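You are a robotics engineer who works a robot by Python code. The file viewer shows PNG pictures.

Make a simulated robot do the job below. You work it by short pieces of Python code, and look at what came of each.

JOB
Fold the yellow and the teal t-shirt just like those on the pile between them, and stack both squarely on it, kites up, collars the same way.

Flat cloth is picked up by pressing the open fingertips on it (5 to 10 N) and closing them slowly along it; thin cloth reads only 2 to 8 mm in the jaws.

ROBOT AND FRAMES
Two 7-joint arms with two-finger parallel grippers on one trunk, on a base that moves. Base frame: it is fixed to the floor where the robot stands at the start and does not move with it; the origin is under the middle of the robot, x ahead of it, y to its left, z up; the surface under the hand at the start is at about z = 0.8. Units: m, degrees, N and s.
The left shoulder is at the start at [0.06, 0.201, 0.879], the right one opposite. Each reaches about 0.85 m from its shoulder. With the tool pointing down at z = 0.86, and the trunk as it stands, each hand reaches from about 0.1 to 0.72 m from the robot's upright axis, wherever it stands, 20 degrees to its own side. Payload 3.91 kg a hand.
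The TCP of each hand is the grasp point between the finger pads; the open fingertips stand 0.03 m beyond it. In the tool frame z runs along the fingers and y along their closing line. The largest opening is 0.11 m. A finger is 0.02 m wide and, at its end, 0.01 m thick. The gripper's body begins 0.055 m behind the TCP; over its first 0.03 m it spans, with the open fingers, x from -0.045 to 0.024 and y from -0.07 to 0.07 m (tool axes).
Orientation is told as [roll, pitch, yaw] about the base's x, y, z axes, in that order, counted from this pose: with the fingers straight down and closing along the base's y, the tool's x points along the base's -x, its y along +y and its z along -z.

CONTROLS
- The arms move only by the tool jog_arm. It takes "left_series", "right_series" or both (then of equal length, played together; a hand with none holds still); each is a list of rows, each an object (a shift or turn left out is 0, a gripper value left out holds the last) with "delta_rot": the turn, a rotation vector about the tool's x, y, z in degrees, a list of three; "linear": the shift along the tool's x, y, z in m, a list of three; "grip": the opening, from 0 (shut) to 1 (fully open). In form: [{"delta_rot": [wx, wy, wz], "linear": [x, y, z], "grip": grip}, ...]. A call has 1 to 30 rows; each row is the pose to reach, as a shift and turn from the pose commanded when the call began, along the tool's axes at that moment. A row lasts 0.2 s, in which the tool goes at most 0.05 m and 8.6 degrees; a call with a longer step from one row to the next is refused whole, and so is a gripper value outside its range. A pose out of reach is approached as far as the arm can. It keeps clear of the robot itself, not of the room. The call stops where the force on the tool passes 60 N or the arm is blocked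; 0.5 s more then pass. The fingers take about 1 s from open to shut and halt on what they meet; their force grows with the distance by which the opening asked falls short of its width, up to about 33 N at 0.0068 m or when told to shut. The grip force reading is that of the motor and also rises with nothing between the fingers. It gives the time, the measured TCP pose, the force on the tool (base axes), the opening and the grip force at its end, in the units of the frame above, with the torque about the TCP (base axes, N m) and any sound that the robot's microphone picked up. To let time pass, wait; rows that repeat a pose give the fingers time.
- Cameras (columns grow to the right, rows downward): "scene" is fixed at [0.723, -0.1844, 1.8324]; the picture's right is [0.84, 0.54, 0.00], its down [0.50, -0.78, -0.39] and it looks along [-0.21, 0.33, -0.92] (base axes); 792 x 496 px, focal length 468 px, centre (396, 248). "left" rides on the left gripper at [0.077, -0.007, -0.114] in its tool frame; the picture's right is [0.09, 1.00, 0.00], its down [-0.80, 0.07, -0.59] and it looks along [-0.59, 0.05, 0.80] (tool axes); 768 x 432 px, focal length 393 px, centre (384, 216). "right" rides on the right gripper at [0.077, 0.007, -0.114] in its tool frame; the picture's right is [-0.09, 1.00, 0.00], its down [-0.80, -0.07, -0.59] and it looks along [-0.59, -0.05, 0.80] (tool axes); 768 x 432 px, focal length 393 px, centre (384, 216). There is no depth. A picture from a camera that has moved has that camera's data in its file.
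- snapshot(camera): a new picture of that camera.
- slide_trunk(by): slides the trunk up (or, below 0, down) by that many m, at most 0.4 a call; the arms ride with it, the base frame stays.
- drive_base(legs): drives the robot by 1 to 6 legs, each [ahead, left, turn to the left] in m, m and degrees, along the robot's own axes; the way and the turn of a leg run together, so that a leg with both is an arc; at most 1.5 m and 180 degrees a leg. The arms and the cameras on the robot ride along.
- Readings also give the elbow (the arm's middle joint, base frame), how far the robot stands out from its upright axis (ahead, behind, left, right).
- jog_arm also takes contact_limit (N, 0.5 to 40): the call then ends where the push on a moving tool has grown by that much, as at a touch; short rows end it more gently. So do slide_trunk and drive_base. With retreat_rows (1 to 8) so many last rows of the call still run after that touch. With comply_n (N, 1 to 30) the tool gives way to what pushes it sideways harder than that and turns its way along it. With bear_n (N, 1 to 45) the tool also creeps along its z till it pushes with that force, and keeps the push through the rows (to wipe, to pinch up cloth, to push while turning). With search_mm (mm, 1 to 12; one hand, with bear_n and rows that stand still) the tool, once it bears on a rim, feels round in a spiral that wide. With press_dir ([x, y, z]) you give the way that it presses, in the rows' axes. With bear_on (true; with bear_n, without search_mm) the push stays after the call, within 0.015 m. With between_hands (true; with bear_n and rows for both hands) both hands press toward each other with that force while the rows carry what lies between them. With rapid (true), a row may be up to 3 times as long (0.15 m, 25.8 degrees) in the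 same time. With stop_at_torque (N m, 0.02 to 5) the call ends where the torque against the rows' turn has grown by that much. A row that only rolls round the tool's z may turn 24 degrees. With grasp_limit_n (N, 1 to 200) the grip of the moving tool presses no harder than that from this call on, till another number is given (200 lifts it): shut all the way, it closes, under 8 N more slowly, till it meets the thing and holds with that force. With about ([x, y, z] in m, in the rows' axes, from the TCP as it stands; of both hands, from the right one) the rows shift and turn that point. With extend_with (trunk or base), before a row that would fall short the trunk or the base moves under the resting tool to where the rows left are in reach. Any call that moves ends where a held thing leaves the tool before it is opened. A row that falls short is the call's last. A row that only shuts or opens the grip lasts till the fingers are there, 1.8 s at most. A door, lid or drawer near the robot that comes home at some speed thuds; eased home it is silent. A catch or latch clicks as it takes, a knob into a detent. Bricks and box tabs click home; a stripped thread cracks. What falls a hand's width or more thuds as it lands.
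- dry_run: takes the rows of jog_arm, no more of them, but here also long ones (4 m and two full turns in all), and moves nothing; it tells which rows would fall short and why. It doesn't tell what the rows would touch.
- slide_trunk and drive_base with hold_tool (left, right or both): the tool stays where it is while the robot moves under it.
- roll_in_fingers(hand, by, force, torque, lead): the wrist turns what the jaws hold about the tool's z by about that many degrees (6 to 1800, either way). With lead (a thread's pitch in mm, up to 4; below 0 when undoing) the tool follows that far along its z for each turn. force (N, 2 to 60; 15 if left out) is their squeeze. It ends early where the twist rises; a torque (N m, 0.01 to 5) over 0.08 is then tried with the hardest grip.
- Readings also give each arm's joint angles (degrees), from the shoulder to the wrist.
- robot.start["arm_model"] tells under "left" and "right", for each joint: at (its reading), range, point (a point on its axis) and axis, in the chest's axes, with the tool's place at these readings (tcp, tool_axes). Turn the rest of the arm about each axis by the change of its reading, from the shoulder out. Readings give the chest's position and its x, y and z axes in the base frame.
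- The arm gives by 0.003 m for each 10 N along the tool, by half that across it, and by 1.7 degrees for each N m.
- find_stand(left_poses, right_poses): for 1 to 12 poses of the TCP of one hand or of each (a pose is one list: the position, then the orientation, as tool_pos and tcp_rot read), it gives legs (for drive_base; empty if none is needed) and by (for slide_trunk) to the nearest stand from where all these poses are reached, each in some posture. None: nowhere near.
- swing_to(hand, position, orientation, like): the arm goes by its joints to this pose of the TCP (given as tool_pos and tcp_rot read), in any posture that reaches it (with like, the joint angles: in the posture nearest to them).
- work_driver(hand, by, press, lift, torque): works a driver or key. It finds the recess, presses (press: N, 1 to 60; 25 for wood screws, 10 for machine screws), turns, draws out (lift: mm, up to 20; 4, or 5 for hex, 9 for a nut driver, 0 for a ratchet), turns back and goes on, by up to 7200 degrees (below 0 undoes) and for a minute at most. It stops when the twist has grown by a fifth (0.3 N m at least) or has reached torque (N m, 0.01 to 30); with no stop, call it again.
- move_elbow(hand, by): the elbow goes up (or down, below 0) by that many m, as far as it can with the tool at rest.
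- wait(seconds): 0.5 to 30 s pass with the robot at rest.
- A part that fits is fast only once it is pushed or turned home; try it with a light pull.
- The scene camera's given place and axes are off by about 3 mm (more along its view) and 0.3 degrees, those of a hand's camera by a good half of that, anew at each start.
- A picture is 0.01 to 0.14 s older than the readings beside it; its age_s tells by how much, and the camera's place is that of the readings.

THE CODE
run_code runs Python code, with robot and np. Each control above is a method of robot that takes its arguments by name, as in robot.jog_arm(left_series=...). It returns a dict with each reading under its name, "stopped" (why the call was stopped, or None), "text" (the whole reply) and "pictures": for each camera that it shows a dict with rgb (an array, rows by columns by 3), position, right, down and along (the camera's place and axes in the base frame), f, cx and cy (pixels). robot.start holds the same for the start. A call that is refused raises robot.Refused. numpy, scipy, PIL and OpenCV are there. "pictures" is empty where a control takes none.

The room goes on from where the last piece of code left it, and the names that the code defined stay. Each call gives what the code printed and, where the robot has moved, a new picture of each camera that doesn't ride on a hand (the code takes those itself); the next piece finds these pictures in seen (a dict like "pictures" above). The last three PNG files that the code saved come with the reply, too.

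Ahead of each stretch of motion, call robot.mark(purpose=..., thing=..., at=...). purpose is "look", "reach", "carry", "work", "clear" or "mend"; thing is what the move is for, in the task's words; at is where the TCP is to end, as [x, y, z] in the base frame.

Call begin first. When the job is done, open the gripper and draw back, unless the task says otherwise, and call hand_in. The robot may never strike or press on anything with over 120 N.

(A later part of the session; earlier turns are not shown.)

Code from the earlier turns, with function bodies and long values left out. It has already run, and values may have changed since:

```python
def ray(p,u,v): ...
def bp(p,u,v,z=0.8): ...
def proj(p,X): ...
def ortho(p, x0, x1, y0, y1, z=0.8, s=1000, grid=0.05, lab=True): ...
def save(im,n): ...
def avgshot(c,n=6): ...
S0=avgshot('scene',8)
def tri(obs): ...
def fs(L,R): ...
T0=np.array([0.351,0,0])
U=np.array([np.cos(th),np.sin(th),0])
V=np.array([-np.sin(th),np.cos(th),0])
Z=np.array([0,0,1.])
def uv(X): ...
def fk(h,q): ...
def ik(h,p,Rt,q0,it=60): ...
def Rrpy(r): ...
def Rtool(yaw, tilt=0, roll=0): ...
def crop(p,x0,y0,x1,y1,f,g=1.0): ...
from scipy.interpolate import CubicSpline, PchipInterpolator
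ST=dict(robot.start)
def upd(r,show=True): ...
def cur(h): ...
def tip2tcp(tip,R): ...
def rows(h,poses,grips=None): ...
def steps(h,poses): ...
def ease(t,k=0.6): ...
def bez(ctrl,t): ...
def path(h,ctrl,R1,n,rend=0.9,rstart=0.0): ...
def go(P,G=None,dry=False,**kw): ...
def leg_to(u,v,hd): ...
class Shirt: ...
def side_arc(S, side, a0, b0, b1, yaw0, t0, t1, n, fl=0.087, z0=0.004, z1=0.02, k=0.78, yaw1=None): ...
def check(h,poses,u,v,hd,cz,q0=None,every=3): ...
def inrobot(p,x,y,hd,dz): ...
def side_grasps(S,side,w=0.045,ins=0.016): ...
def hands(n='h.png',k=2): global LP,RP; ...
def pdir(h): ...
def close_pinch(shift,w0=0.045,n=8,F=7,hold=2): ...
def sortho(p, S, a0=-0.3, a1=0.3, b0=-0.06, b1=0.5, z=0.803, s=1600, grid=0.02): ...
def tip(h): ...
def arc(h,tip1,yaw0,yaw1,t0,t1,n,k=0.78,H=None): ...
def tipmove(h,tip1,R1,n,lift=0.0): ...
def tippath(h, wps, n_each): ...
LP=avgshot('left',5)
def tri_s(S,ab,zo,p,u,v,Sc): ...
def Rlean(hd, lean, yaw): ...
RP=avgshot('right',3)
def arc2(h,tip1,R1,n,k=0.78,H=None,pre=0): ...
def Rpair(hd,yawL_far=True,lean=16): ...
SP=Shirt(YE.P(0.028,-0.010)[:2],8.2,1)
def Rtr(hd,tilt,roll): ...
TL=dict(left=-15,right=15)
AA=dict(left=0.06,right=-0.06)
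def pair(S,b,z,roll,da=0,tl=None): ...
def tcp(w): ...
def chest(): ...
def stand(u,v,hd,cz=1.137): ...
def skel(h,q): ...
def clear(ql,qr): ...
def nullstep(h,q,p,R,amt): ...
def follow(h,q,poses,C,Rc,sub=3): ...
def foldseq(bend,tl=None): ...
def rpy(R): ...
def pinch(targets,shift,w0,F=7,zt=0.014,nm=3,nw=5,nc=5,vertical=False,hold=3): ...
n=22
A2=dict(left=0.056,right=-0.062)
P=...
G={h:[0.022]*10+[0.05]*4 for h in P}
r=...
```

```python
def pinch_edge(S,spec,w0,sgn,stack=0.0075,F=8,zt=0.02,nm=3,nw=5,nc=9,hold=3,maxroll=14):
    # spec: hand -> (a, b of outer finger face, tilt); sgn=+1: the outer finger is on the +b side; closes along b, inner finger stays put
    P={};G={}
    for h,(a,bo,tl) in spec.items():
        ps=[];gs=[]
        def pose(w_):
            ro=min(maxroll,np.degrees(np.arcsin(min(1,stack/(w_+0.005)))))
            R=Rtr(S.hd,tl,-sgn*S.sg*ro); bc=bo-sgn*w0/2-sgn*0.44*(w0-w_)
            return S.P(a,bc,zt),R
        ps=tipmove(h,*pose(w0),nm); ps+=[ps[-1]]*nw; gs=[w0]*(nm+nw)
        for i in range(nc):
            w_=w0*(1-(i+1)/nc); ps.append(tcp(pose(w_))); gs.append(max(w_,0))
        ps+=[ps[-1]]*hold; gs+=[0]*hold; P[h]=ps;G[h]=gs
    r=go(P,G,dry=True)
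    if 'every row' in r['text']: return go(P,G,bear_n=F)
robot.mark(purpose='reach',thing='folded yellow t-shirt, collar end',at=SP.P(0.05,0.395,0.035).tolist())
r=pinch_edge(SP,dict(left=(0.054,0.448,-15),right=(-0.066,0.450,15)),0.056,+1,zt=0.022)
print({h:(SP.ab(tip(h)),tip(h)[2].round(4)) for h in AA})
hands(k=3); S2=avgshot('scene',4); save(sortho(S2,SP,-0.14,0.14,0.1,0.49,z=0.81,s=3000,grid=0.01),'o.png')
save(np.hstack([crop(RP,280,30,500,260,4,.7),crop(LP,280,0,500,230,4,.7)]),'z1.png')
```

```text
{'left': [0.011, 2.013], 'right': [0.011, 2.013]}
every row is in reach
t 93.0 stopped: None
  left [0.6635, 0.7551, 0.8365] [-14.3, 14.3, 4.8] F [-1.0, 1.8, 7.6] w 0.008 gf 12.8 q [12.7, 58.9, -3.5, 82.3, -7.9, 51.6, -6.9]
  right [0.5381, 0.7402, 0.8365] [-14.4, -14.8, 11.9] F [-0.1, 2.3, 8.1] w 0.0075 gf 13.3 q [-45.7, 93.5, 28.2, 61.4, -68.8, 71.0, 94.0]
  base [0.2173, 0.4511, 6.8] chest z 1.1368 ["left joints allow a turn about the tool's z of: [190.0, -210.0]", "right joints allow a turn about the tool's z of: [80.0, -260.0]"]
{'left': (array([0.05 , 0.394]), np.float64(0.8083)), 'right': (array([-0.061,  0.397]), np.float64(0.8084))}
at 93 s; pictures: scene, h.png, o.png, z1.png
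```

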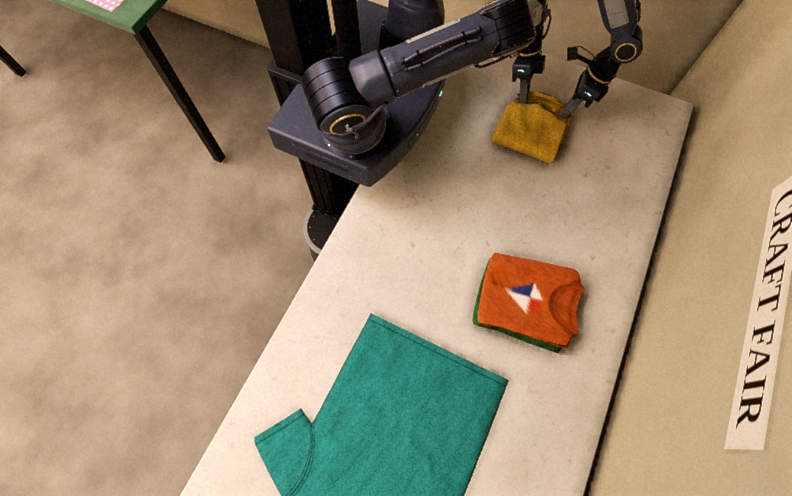

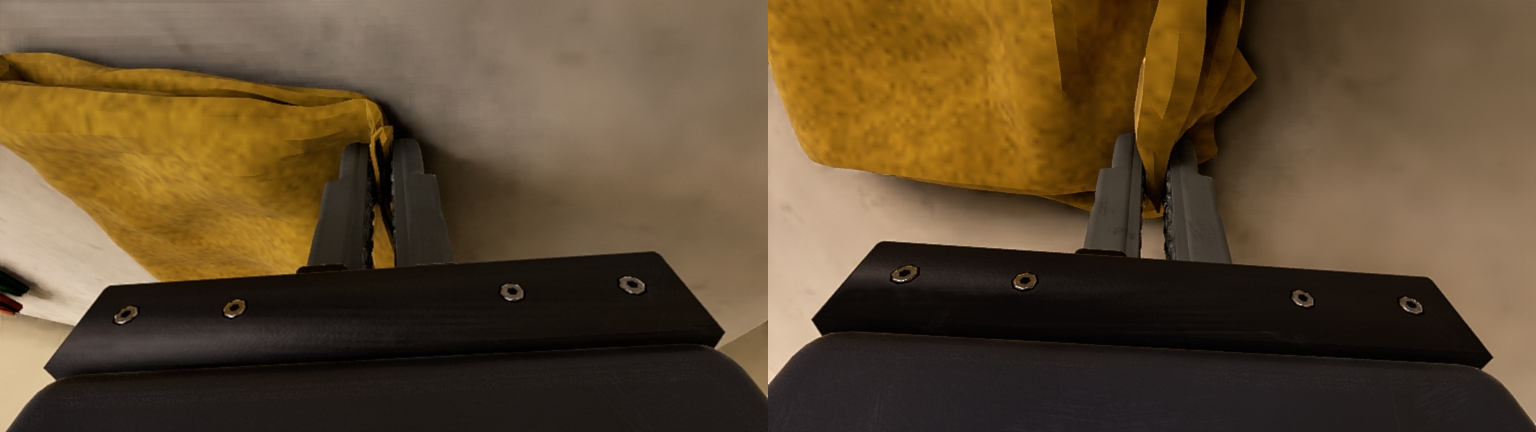

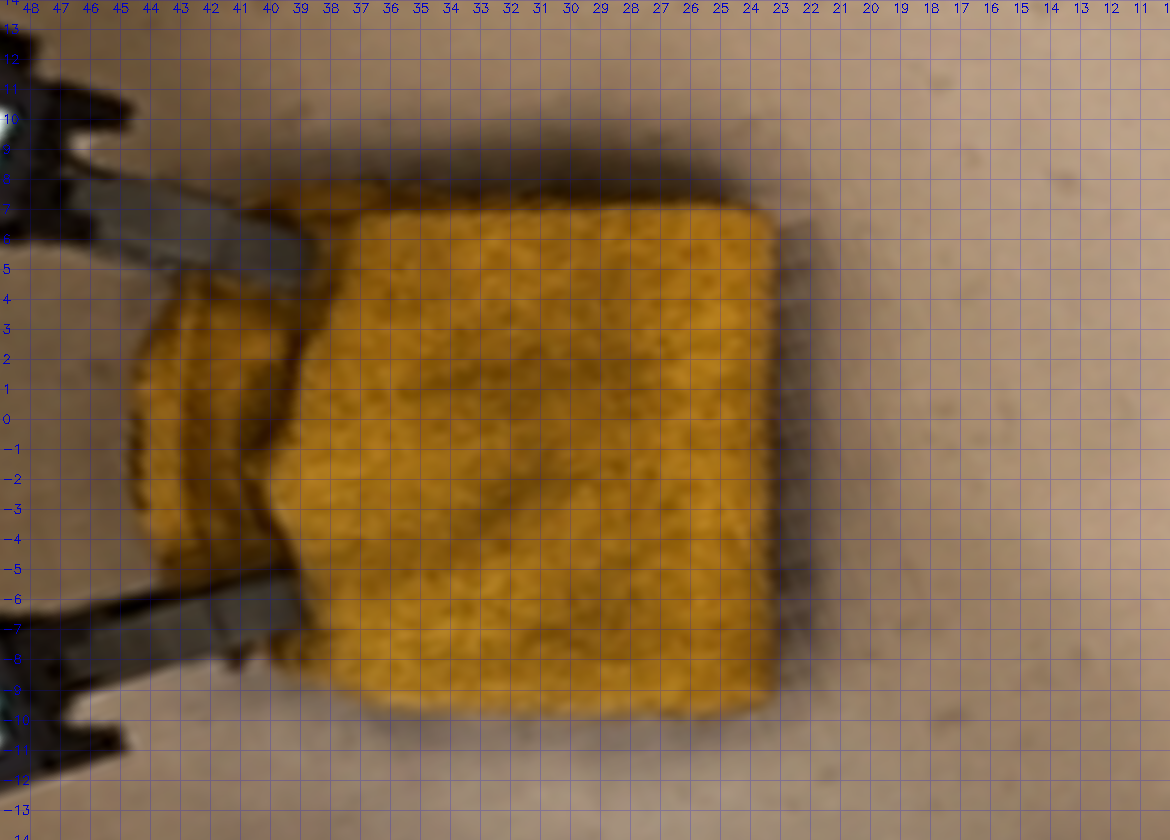

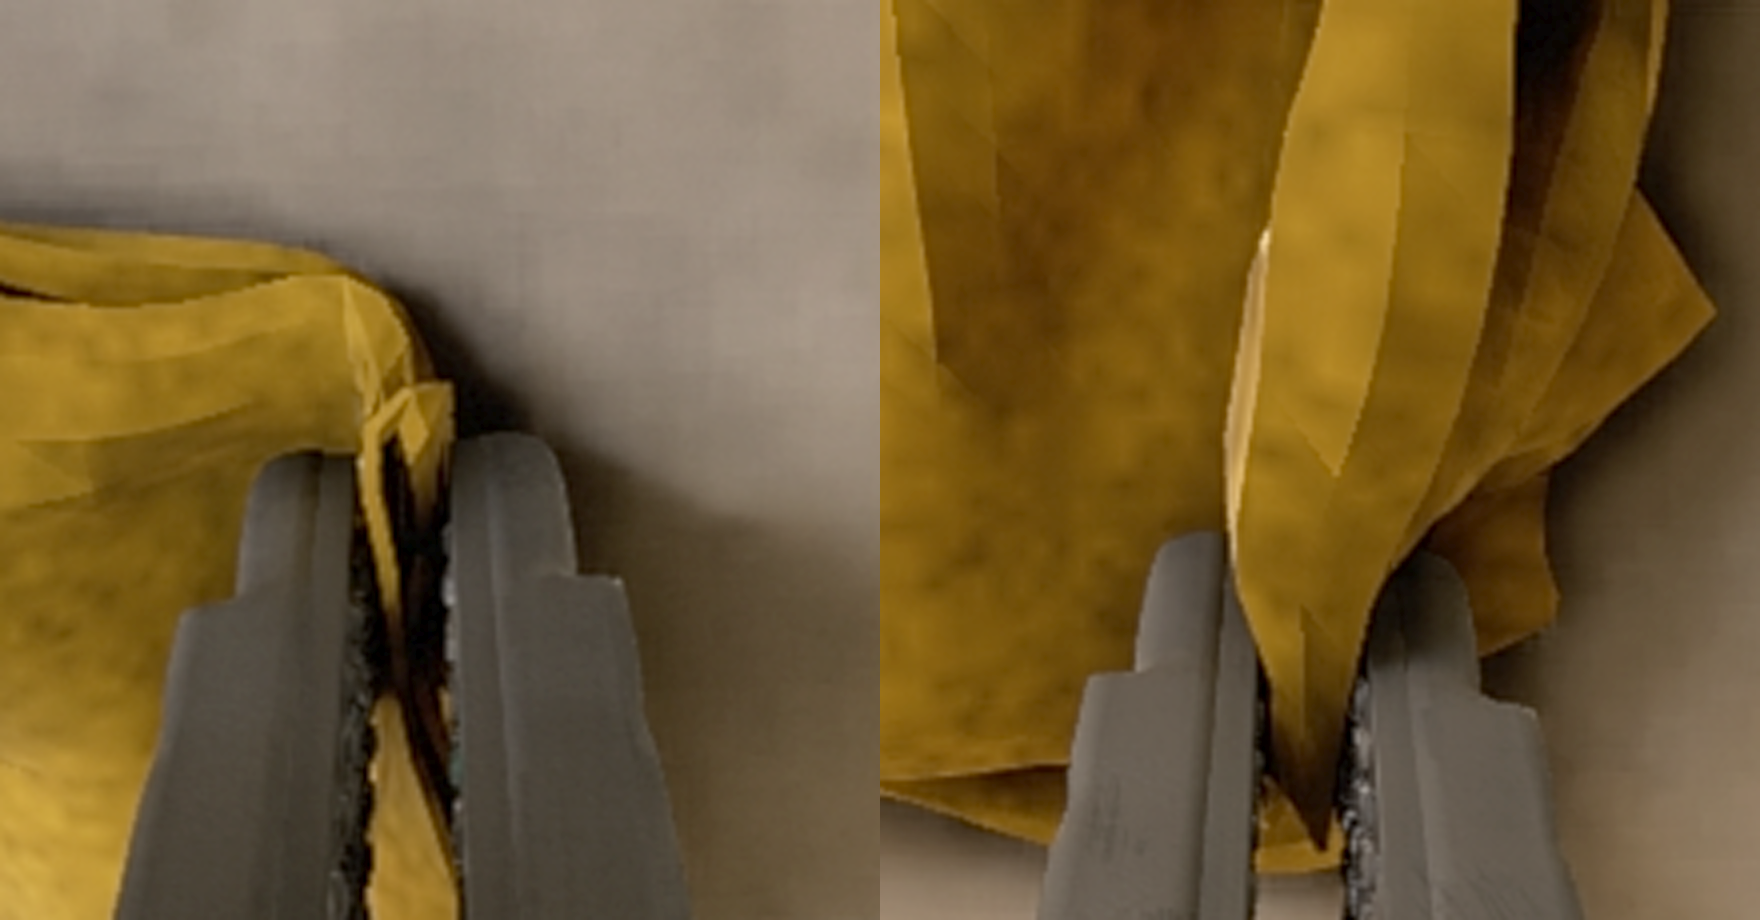

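```python
P={h:[cur(h)]+tipmove(h,tip(h)+0.05*Z-0.012*SP.b,Rtr(SP.hd,TL[h],-5),6) for h in AA}
G={h:[0]*7 for h in P}
r=go(P,G,dry=True)
if 'every row' in r['text']:
    robot.mark(purpose='carry',thing='folded yellow t-shirt',at=[0.85,0.32,0.88])
    r=go(P,G); hands(k=3); S2=avgshot('scene',6)
    save(np.hstack([crop(RP,230,0,530,260,3,.7),crop(LP,280,0,580,260,3,.7)]),'z1.png'); save(crop(S2,470,50,620,180,7,.7),'o.png')
```

```text
{'left': [0.011, 1.845], 'right': [0.011, 1.858]}
every row is in reach
t 94.9 stopped: None
  left [0.6661, 0.7376, 0.8843] [-5.4, 15.3, 6.7] F [0.0, -0.5, 0.1] w 0.0077 gf 12.1 q [2.2, 53.7, -8.4, 85.7, -11.4, 54.8, 3.1]
  right [0.5409, 0.7224, 0.8838] [-5.2, -14.6, 9.4] F [0.4, 0.2, -0.4] w 0.0065 gf 9.7 q [-40.7, 81.9, 29.3, 76.7, -70.0, 62.6, 100.0]
  base [0.2173, 0.4511, 6.8] chest z 1.1367 ["left joints allow a turn about the tool's z of: [200.0, -200.0]", "right joints allow a turn about the tool's z of: [110.0, -270.0]"]
at 95 s; pictures: scene, h.png, z1.png, o.png
```

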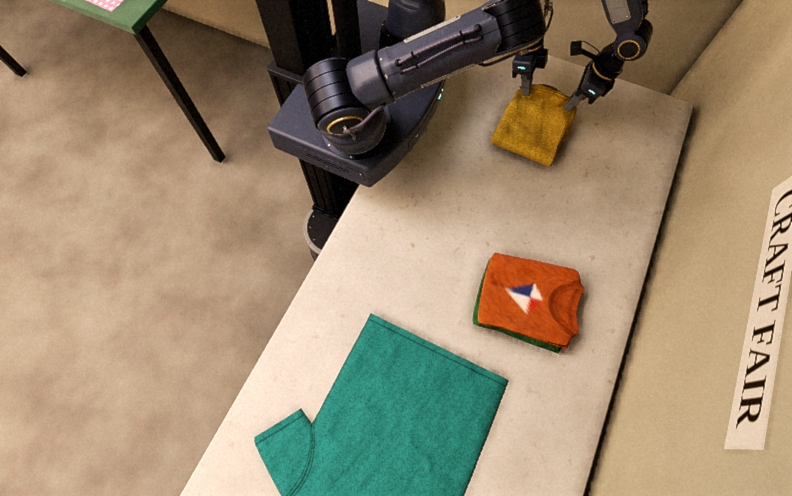

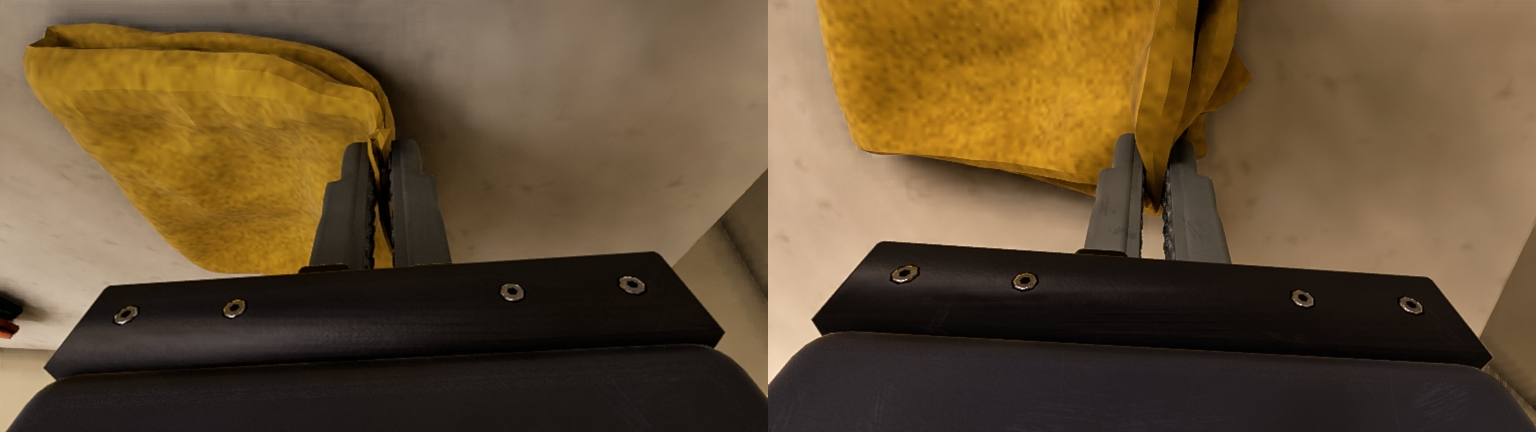

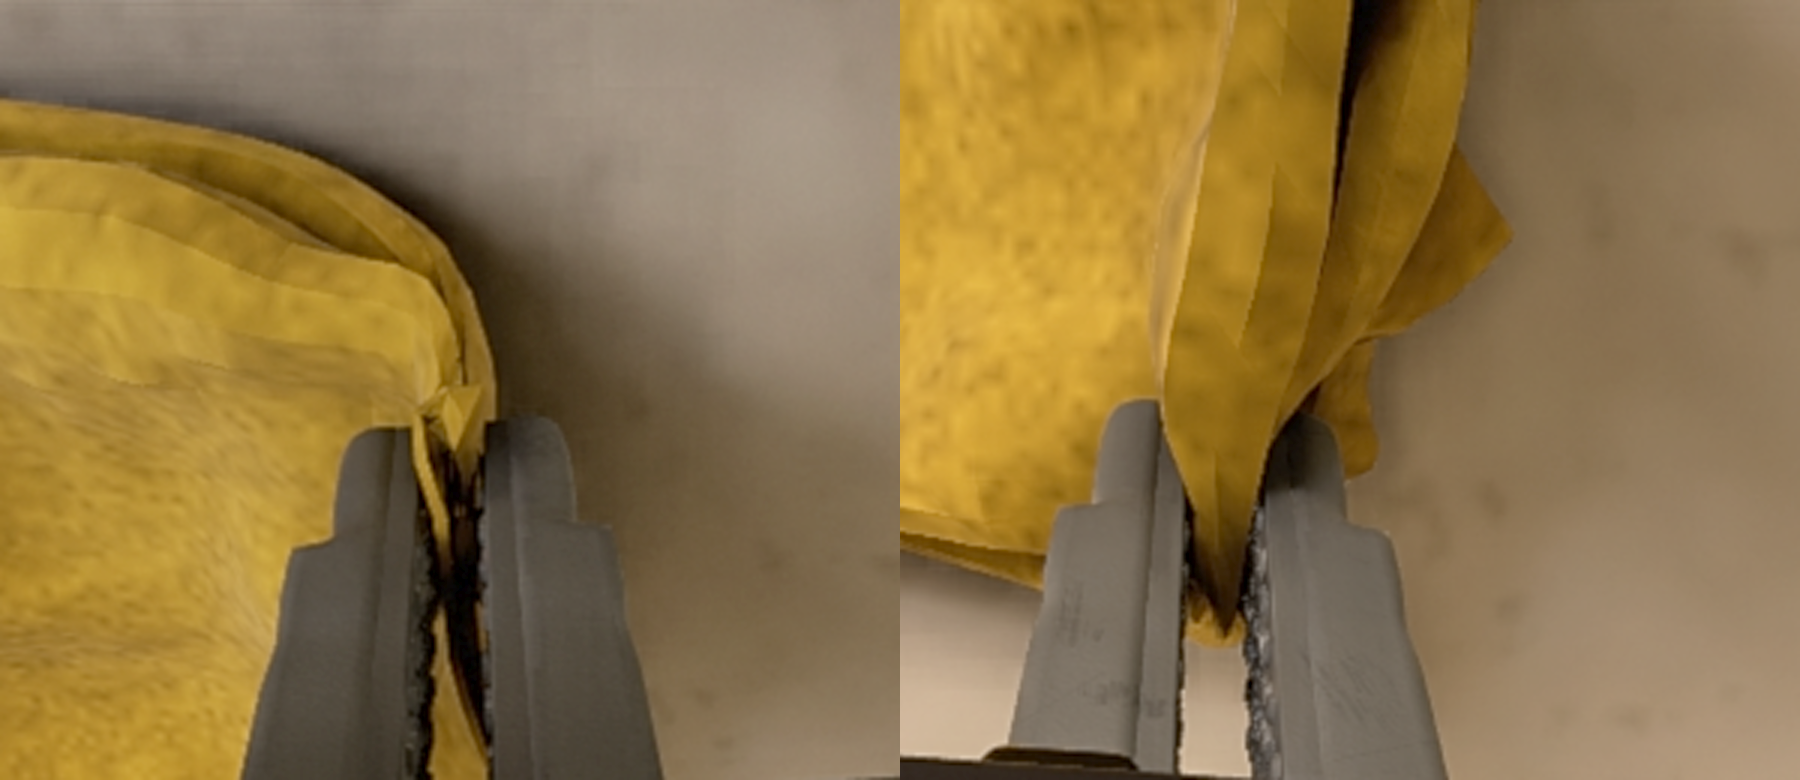

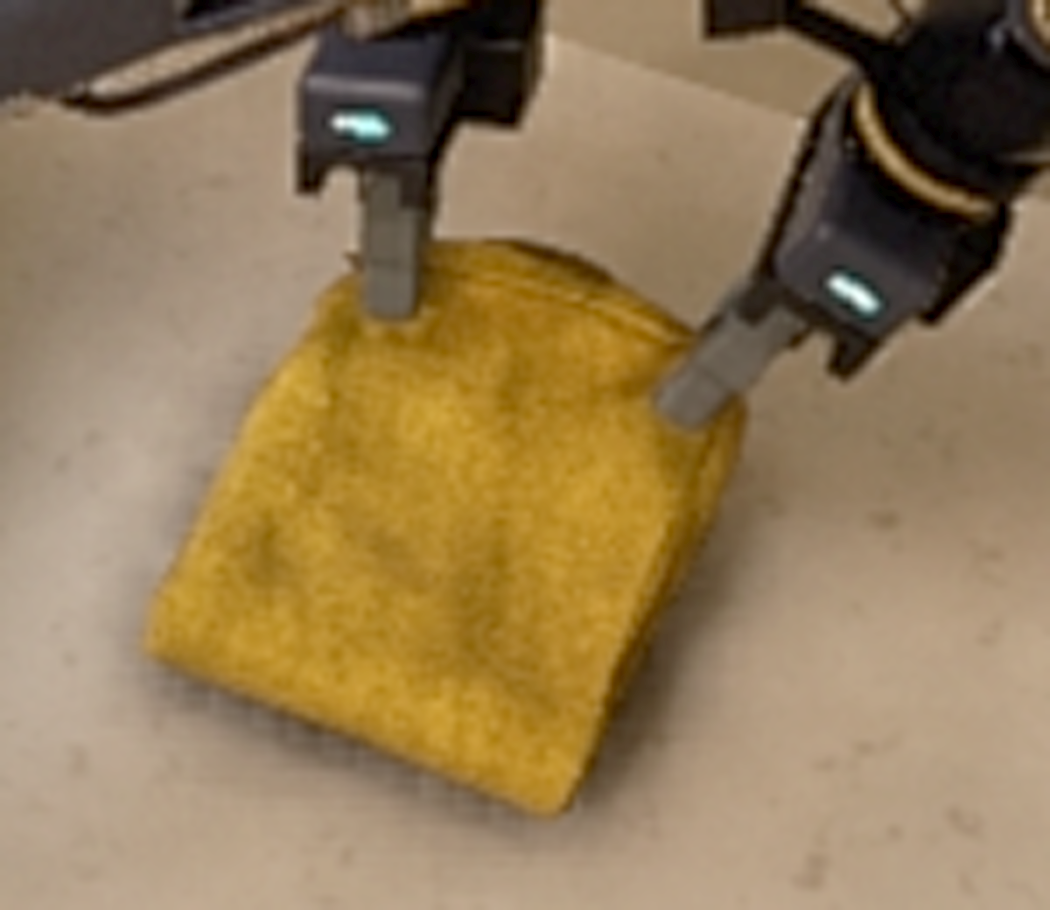

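```python
PH=16.5; PC=np.array([0.806,0.226,0.8]); pf=np.array([np.cos(np.radians(PH)),np.sin(np.radians(PH)),0]); pl=np.array([-pf[1],pf[0],0])
PL=Shirt(PC[:2],PH,1)   # a: toward the collar, b: left
def pairpath(keys,n_each,half,tl):
    # keys: (centre xyz, heading of line right->left.., roll); first key = now
    ts=np.r_[0,np.cumsum(n_each)]; K=np.array([np.r_[k[0],k[1],k[2]] for k in keys]); f=PchipInterpolator(ts,K); P={h:[] for h in tl}
    for i in range(1,ts[-1]+1):
        k=f(i); d=np.array([np.cos(np.radians(k[3])),np.sin(np.radians(k[3])),0])
        for h in tl: P[h].append(tcp((k[:3]+half[h]*d,Rtr(k[3],tl[h],k[4]))))
    return P
c0=(tip('left')+tip('right'))/2; hs=np.linalg.norm(tip('left')-tip('right'))/2; HALF=dict(left=hs,right=-hs); print(c0,hs)
cE=T0+0.375*U+0.465*V+1.06*Z
keys=[(c0,SP.hd,-5),(SP.P(-0.005,0.33,0.135),SP.hd,-2),(SP.P(-0.005,0.26,0.205),SP.hd+8,0),(SP.P(0.01,0.19,0.25),SP.hd+50,0),(cE,PH+90,0)]
P=pairpath(keys,[5,5,7,9],HALF,TL)
r=go(P,dry=True)
C,Rc=chest(); QQ={h:follow(h,np.array(ST[h+'_joint angles'],float),P[h],C,Rc,1)[0] for h in AA}
for i in range(0,26,5): print(QQ['left'][i].round(0),QQ['right'][i].round(0),round(clear(QQ['left'][i],QQ['right'][i]),3))
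C2,Rc2=stand(-0.075,0.155,7.0)
lay=[(PL.P(-0.093,0.004,0.245),PH+90,0),(PL.P(-0.09,0.004,0.205),PH+90,4),(PL.P(-0.02,0.004,0.175),PH+90,12),(PL.P(0.04,0.004,0.11),PH+90,18),(PL.P(0.06,0.004,0.062),PH+90,20)]
P2=pairpath(lay,[1,1,1,1],HALF,TL)
Q2={h:follow(h,QQ[h][-1],P2[h],C2,Rc2) for h in AA}
for i in range(4): print(Q2['left'][0][i].round(0),Q2['right'][0][i].round(0),round(Q2['left'][1][i],3),round(Q2['right'][1][i],3))
```

```text
[0.60368803 0.72741204 0.85518995] 0.05529413601403705
{'left': [0.021, 7.173], 'right': [0.023, 7.173]}
every row is in reach
[  0.  52.  -9.  86. -12.  56.   5.] [-39.  79.  30.  80. -70.  62. 100.] 0.16
[-10.  46.  -9.  85. -11.  66.  14.] [-32.  63.  34.  94. -67.  62.  99.] 0.153
[-19.  44.  -9.  81.  -7.  74.  29.] [-18.  47.  42. 108. -63.  60.  82.] 0.159
[-24.  39. -14.  84.   2.  71.  58.] [  8.  38.  55. 112. -56.  58.  31.] 0.212
[-30.  33. -20.  93.   7.  62.  83.] [ 22.  43.  65. 105. -51.  65. -11.] 0.217
[-40.  28. -27. 102.   8.  52. 109.] [ 23.  52.  68.  93. -51.  77. -43.] 0.217
[-32.  37. -24.  99.  13.  49. 104.] [ 22.  59.  63.  90. -54.  76. -46.] 0.0 0.0
[-22.  52. -22.  76.  17.  65. 100.] [ 12.  71.  58.  62. -53.  88. -56.] 0.0 0.0
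[-12.  70. -20.  51.  18.  77. 100.] [ -1.  88.  54.  24. -55.  99. -73.] 0.0 0.0
[ -8.  80. -20.  36.  19.  82. 101.] [ -7.  98.  53.   4. -56. 101. -83.] 0.0 0.014
at 95 s; pictures: scene
```

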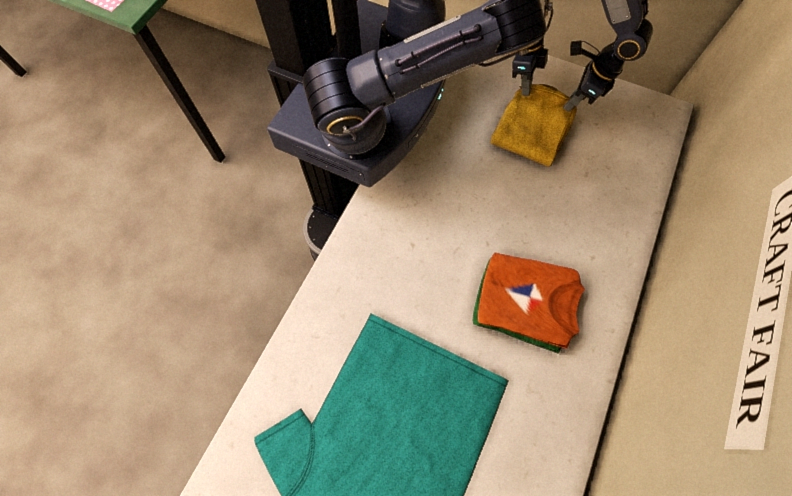

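```python
r=go(P); hands(k=2); S2=avgshot('scene',4); save(crop(S2,400,40,640,260,4,.8),'o.png')
```

```text
t 101.7 stopped: None
  left [0.643, 0.5704, 1.0892] [-0.3, 15.0, 106.3] F [0.0, -0.3, -0.2] w 0.0071 gf 11.7 q [-40.3, 26.9, -27.2, 103.5, 7.8, 51.1, 110.0]
  right [0.6794, 0.4488, 1.088] [0.0, -15.2, 106.3] F [0.3, 0.6, -0.6] w 0.0049 gf 33.3 q [24.0, 51.2, 69.0, 94.5, -51.3, 76.4, -42.7]
  base [0.2173, 0.4511, 6.8] chest z 1.1369 ["left joints allow a turn about the tool's z of: [340.0, -110.0]", "right joints allow a turn about the tool's z of: [300.0, -140.0]"]
at 102 s; pictures: scene, h.png, o.png
```

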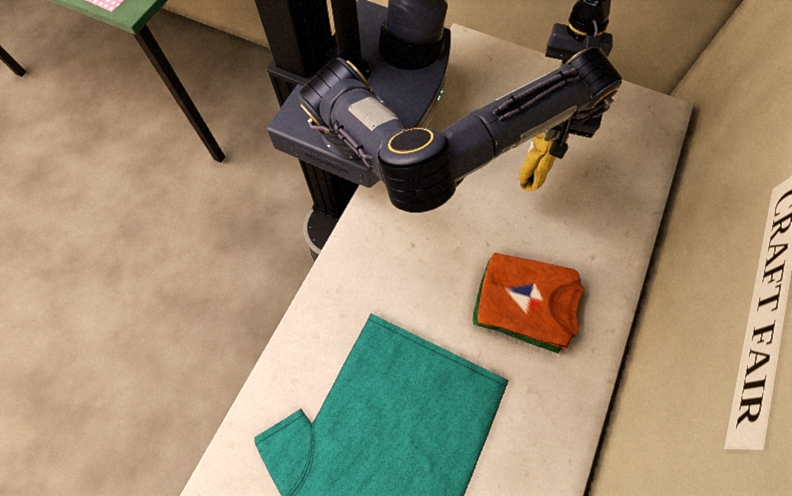

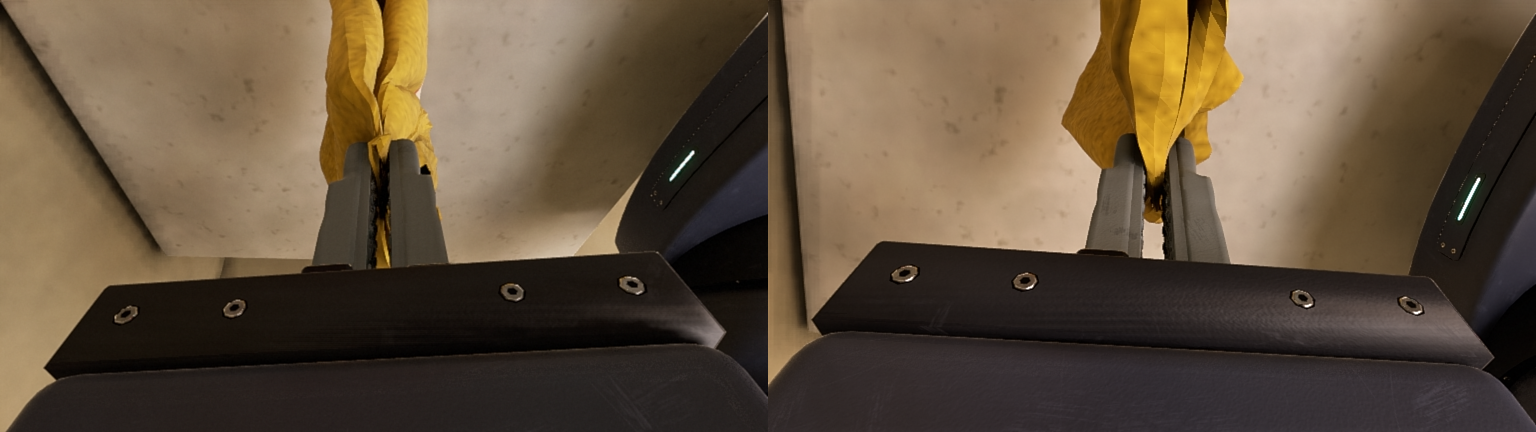

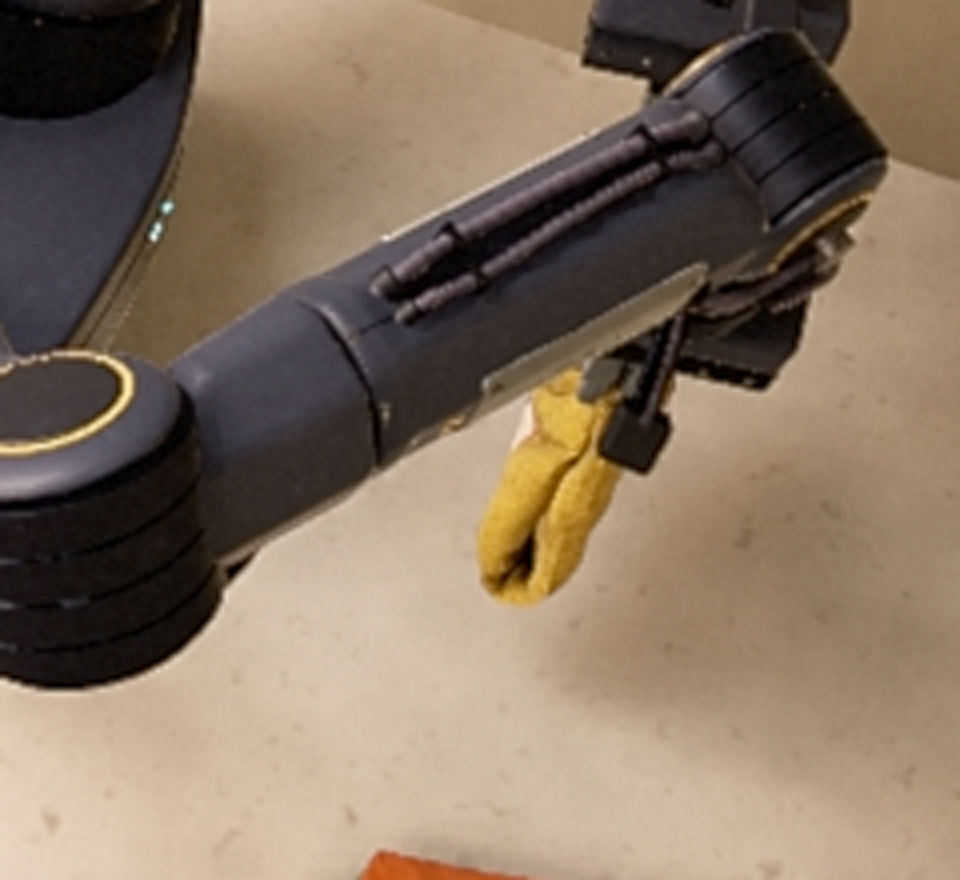

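```python
lg=leg_to(-0.03,0.125,12.0); print(lg)
upd(robot.drive_base(legs=[lg]))
c0=(tip('left')+tip('right'))/2; d=tip('left')-tip('right'); h0=np.degrees(np.arctan2(d[1],d[0])); print(PL.ab(c0),c0[2],h0)
hands(k=2); S2=avgshot('scene',4); save(crop(S2,400,160,640,380,4,.8),'o.png')
lay=[(c0,h0,0),(PL.P(-0.088,0.004,0.222),PH+90,0),(PL.P(-0.075,0.004,0.197),PH+90,4),(PL.P(-0.015,0.004,0.170),PH+90,11),(PL.P(0.04,0.004,0.11),PH+90,17),(PL.P(0.055,0.004,0.072),PH+90,20)]
P=pairpath(lay,[5,3,5,5,4],HALF,TL)
r=go(P,dry=True)
```

```text
[0.032400365995016944, -0.34107049503259596, 5.2]
t 104.8 stopped: None
  left [0.7169, 0.2839, 1.0885] [-0.3, 15.0, 111.5] F [0.0, -0.1, 0.0] w 0.0071 gf 11.0 q [-40.3, 27.0, -27.2, 103.6, 7.9, 51.0, 110.0]
  right [0.7643, 0.1661, 1.0883] [0.0, -15.3, 111.5] F [0.3, 0.3, -0.7] w 0.0049 gf 32.6 q [24.1, 51.2, 69.1, 94.5, -51.2, 76.5, -42.8]
  base [0.3052, 0.1256, 12.0] chest z 1.1369 []
[-0.063  0.018] 1.0594429499388804 111.89684598272622
{'left': [0.019, 1.643], 'right': [0.019, 1.643]}
every row is in reach
at 108 s; pictures: scene, h.png, o.png
```

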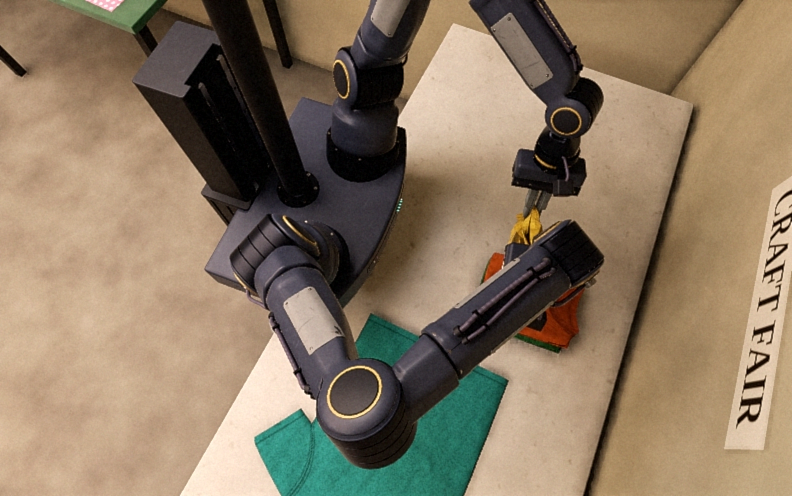

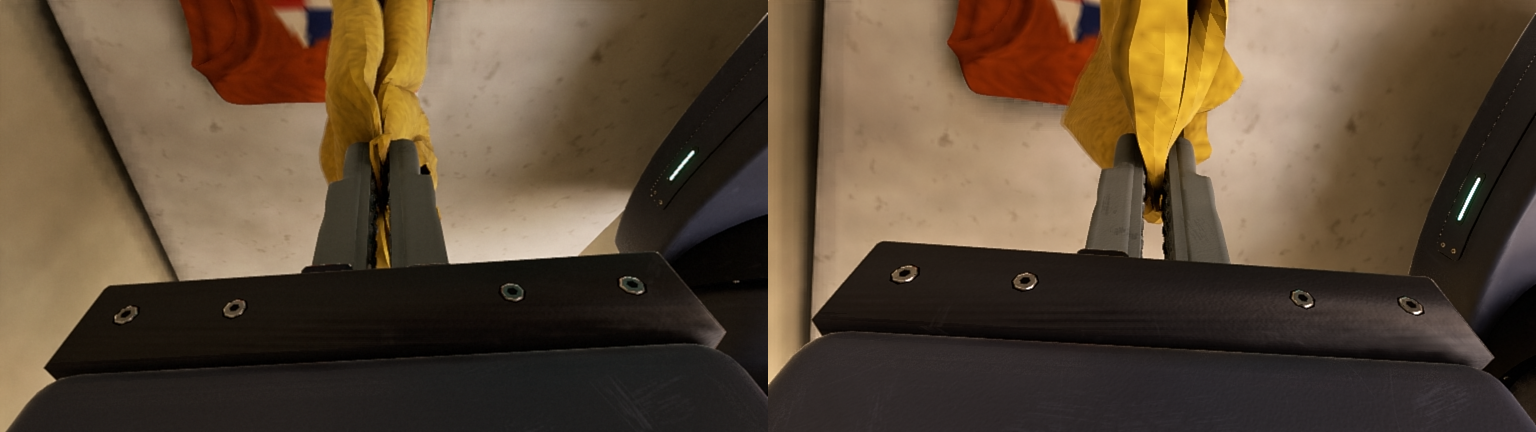

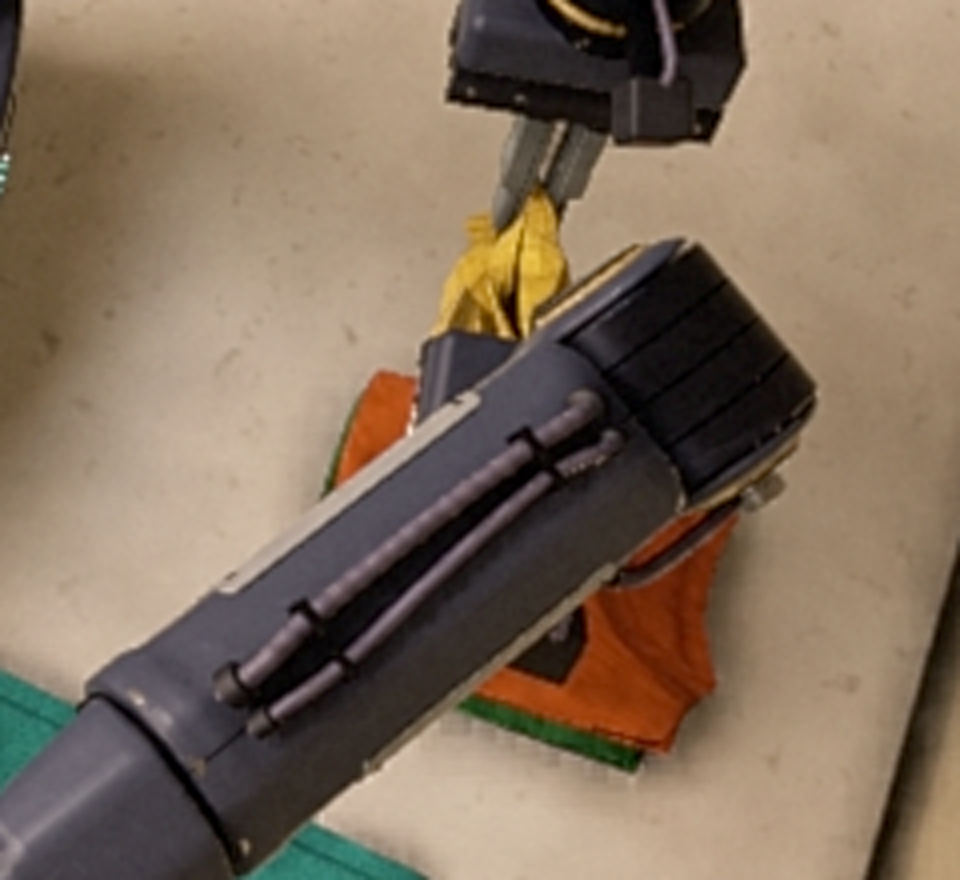

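```python
for z in (0.86,0.88,0.90,0.92):
    X=bp(S0,528.75,191,z)-cE; print(z,'fwd %.3f lat %.3f'%(X@pf,X@pl))
robot.mark(purpose='carry',thing='folded yellow t-shirt onto the pile',at=P['left'][-1][0].tolist())
r=go(P); hands(k=3); S2=avgshot('scene',4); save(crop(S2,400,160,640,380,4,.8),'o.png')
save(np.hstack([sortho(p_,PL,-0.15,0.17,-0.14,0.14,z=0.845,s=2200) for p_ in (S2,LP,RP)]),'o2.png')
```

```text
0.86 fwd 0.009 lat -0.060
0.88 fwd 0.006 lat -0.073
0.9 fwd 0.003 lat -0.086
0.92 fwd -0.000 lat -0.099
t 113.3 stopped: None
  left [0.849, 0.3087, 0.8987] [20.5, 14.2, 111.7] F [-0.4, -0.1, 0.4] w 0.007 gf 9.4 q [-13.6, 72.6, -18.2, 54.5, 17.2, 73.2, 97.6]
  right [0.8848, 0.1879, 0.899] [20.5, -14.1, 101.2] F [-0.2, 0.5, 0.2] w 0.0048 gf 32.9 q [10.6, 83.9, 51.9, 46.2, -53.1, 88.9, -62.1]
  base [0.3052, 0.1255, 12.0] chest z 1.1373 ["left joints allow a turn about the tool's z of: [300.0, -80.0]", "right joints allow a turn about the tool's z of: [250.0, -110.0]"]
at 117 s; pictures: scene, h.png, o.png, o2.png
```

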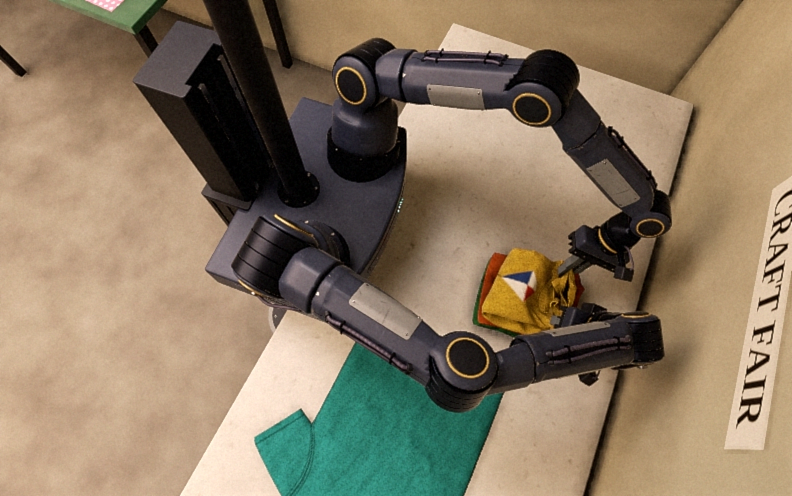

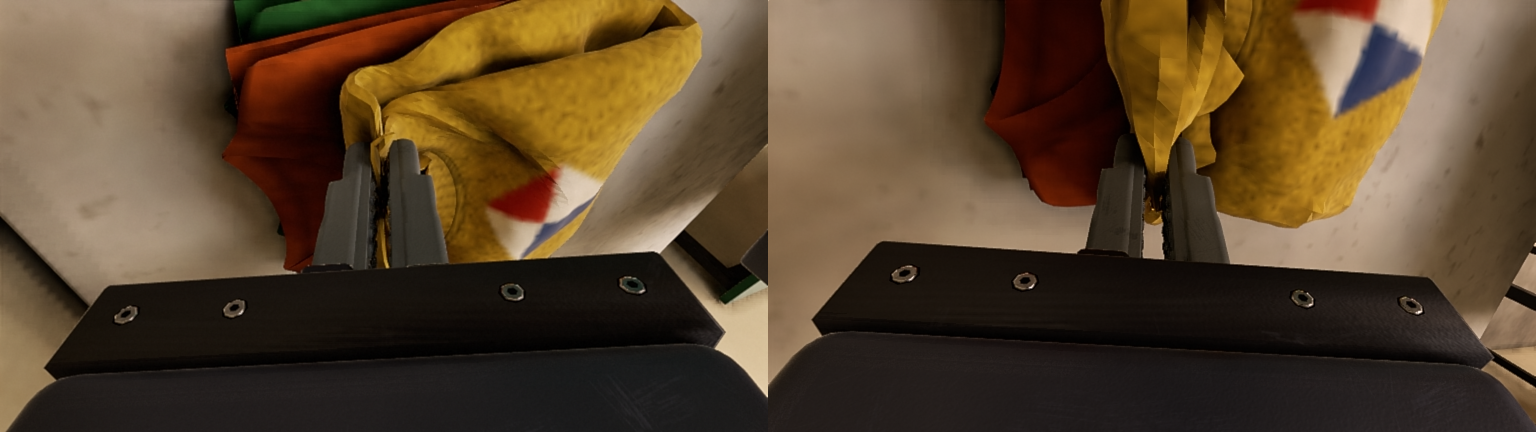

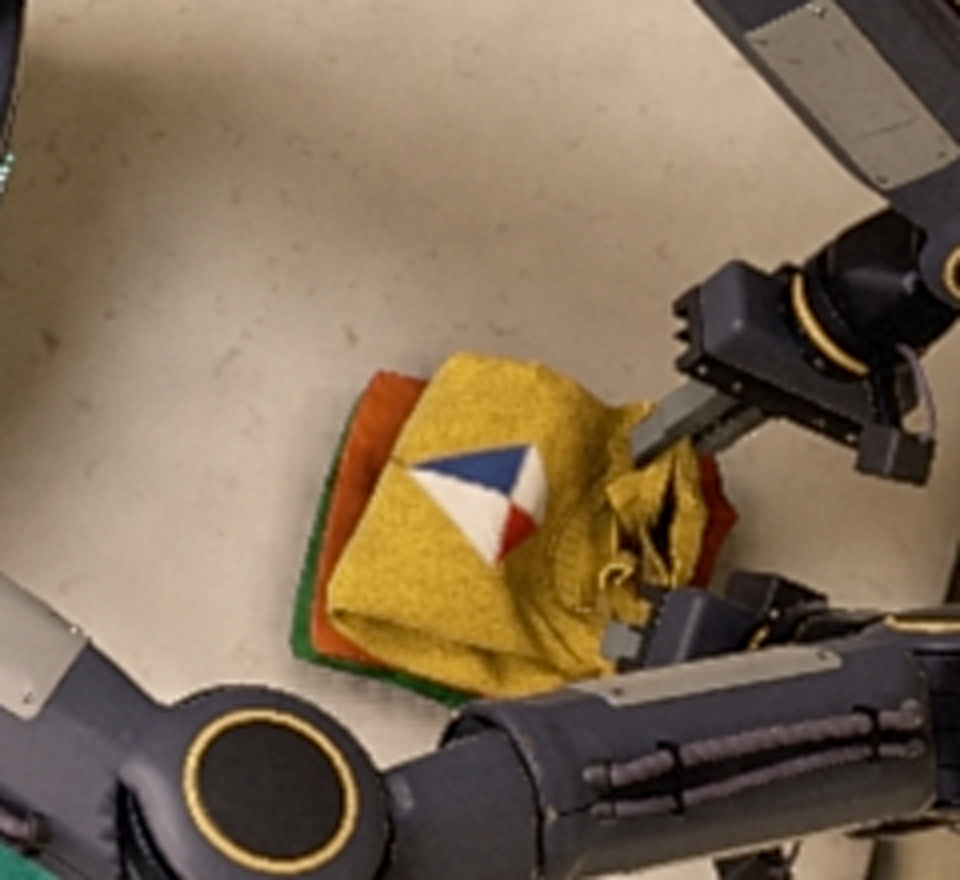

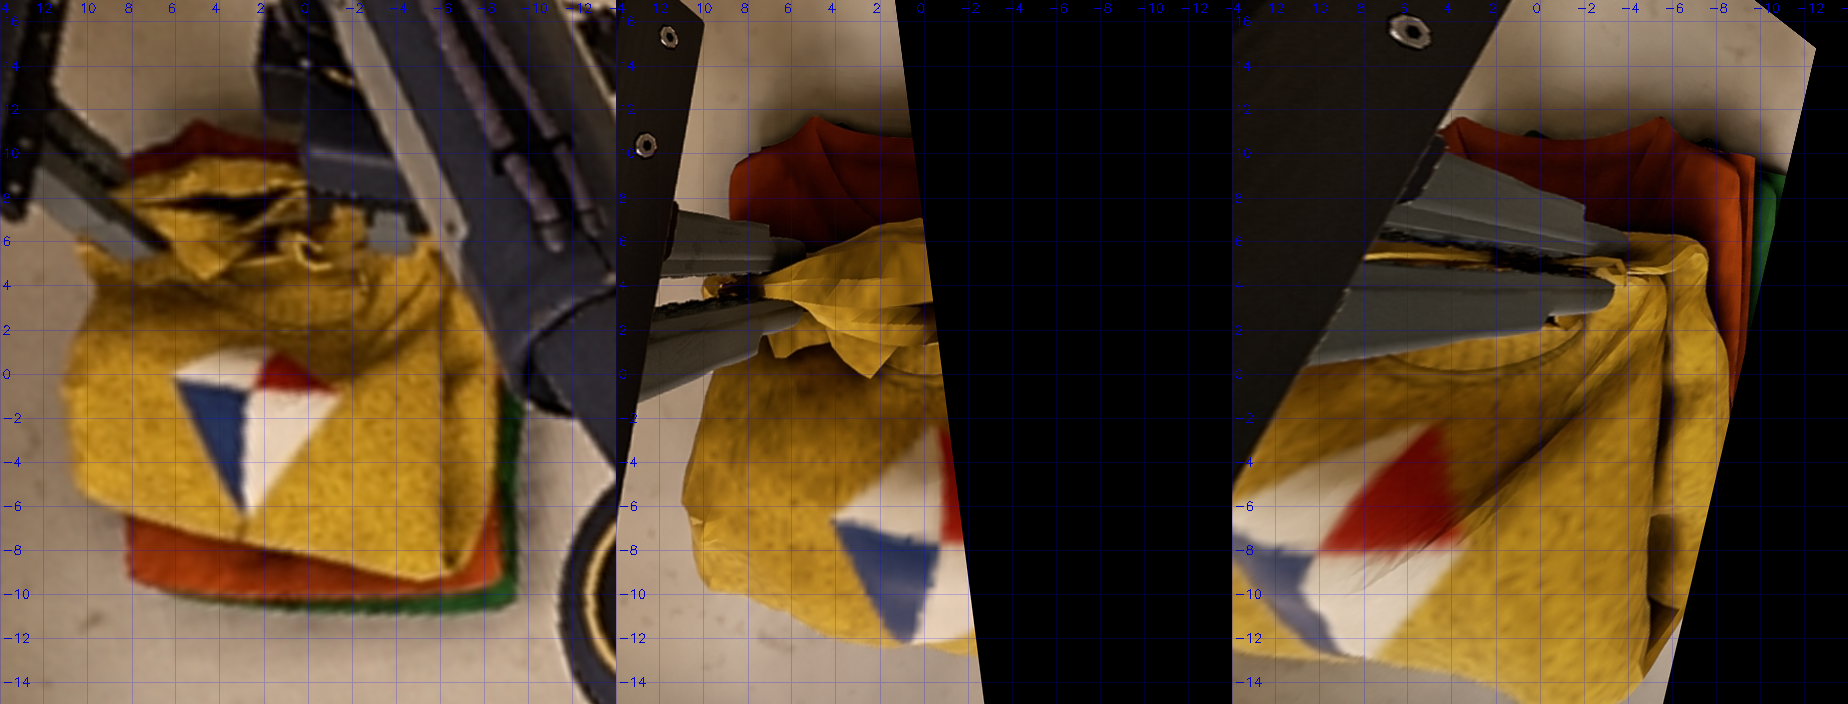

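```python
S2=avgshot('scene',8)
def tri_p(ab,zo,obs,Sc,S=None):
    S=S or PL
    q=proj(Sc,S.P(ab[0],ab[1],zo-0.8)); X,res=tri([(Sc,*q)]+obs); return S.ab(X),round(X[2],3),res
print('kite centre',tri_p((-0.007,0.026),0.845,[(LP,580,20),(RP,546,224)],S2))
print('kite left',tri_p((-0.002,0.061),0.845,[(LP,655,60)],S2))
print('kite right',tri_p((-0.008,-0.014),0.845,[(RP,558,168)],S2))
print('kite top',tri_p((0.012,0.02),0.845,[(RP,487,210)],S2))
print('fold right',tri_p((-0.092,-0.058),0.845,[(RP,700,28)],S2))
print('fold left',tri_p((-0.055,0.103),0.845,[(LP,582,205)],S2))
save(np.hstack([crop(RP,300,0,720,280,2,.7),crop(LP,300,0,720,280,2,.7)]),'z1.png')
save(crop(S2,465,235,600,345,9,.8),'o.png')
```

```text
kite centre (array([-0.016,  0.003]), np.float64(0.896), [array([0.2, 1.2]), array([14.4,  6.3]), array([-8.7, -1.9])])
kite left (array([-0.017,  0.019]), np.float64(0.926), [array([0.1, 2.9]), array([ 4. , 18.1])])
kite right (array([-0.018, -0.033]), np.float64(0.895), [array([-0.3,  0.3]), array([-0.8,  1.7])])
kite top (array([0.003, 0.005]), np.float64(0.878), [array([-0.8,  0.5]), array([-1.7,  3.1])])
fold right (array([-0.095, -0.068]), np.float64(0.875), [array([-0.1,  0.1]), array([-0.2,  0.4])])
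fold left (array([-0.06 ,  0.085]), np.float64(0.877), [array([-0.2,  0.9]), array([0.5, 3.8])])
at 122 s; pictures: z1.png, o.png
```

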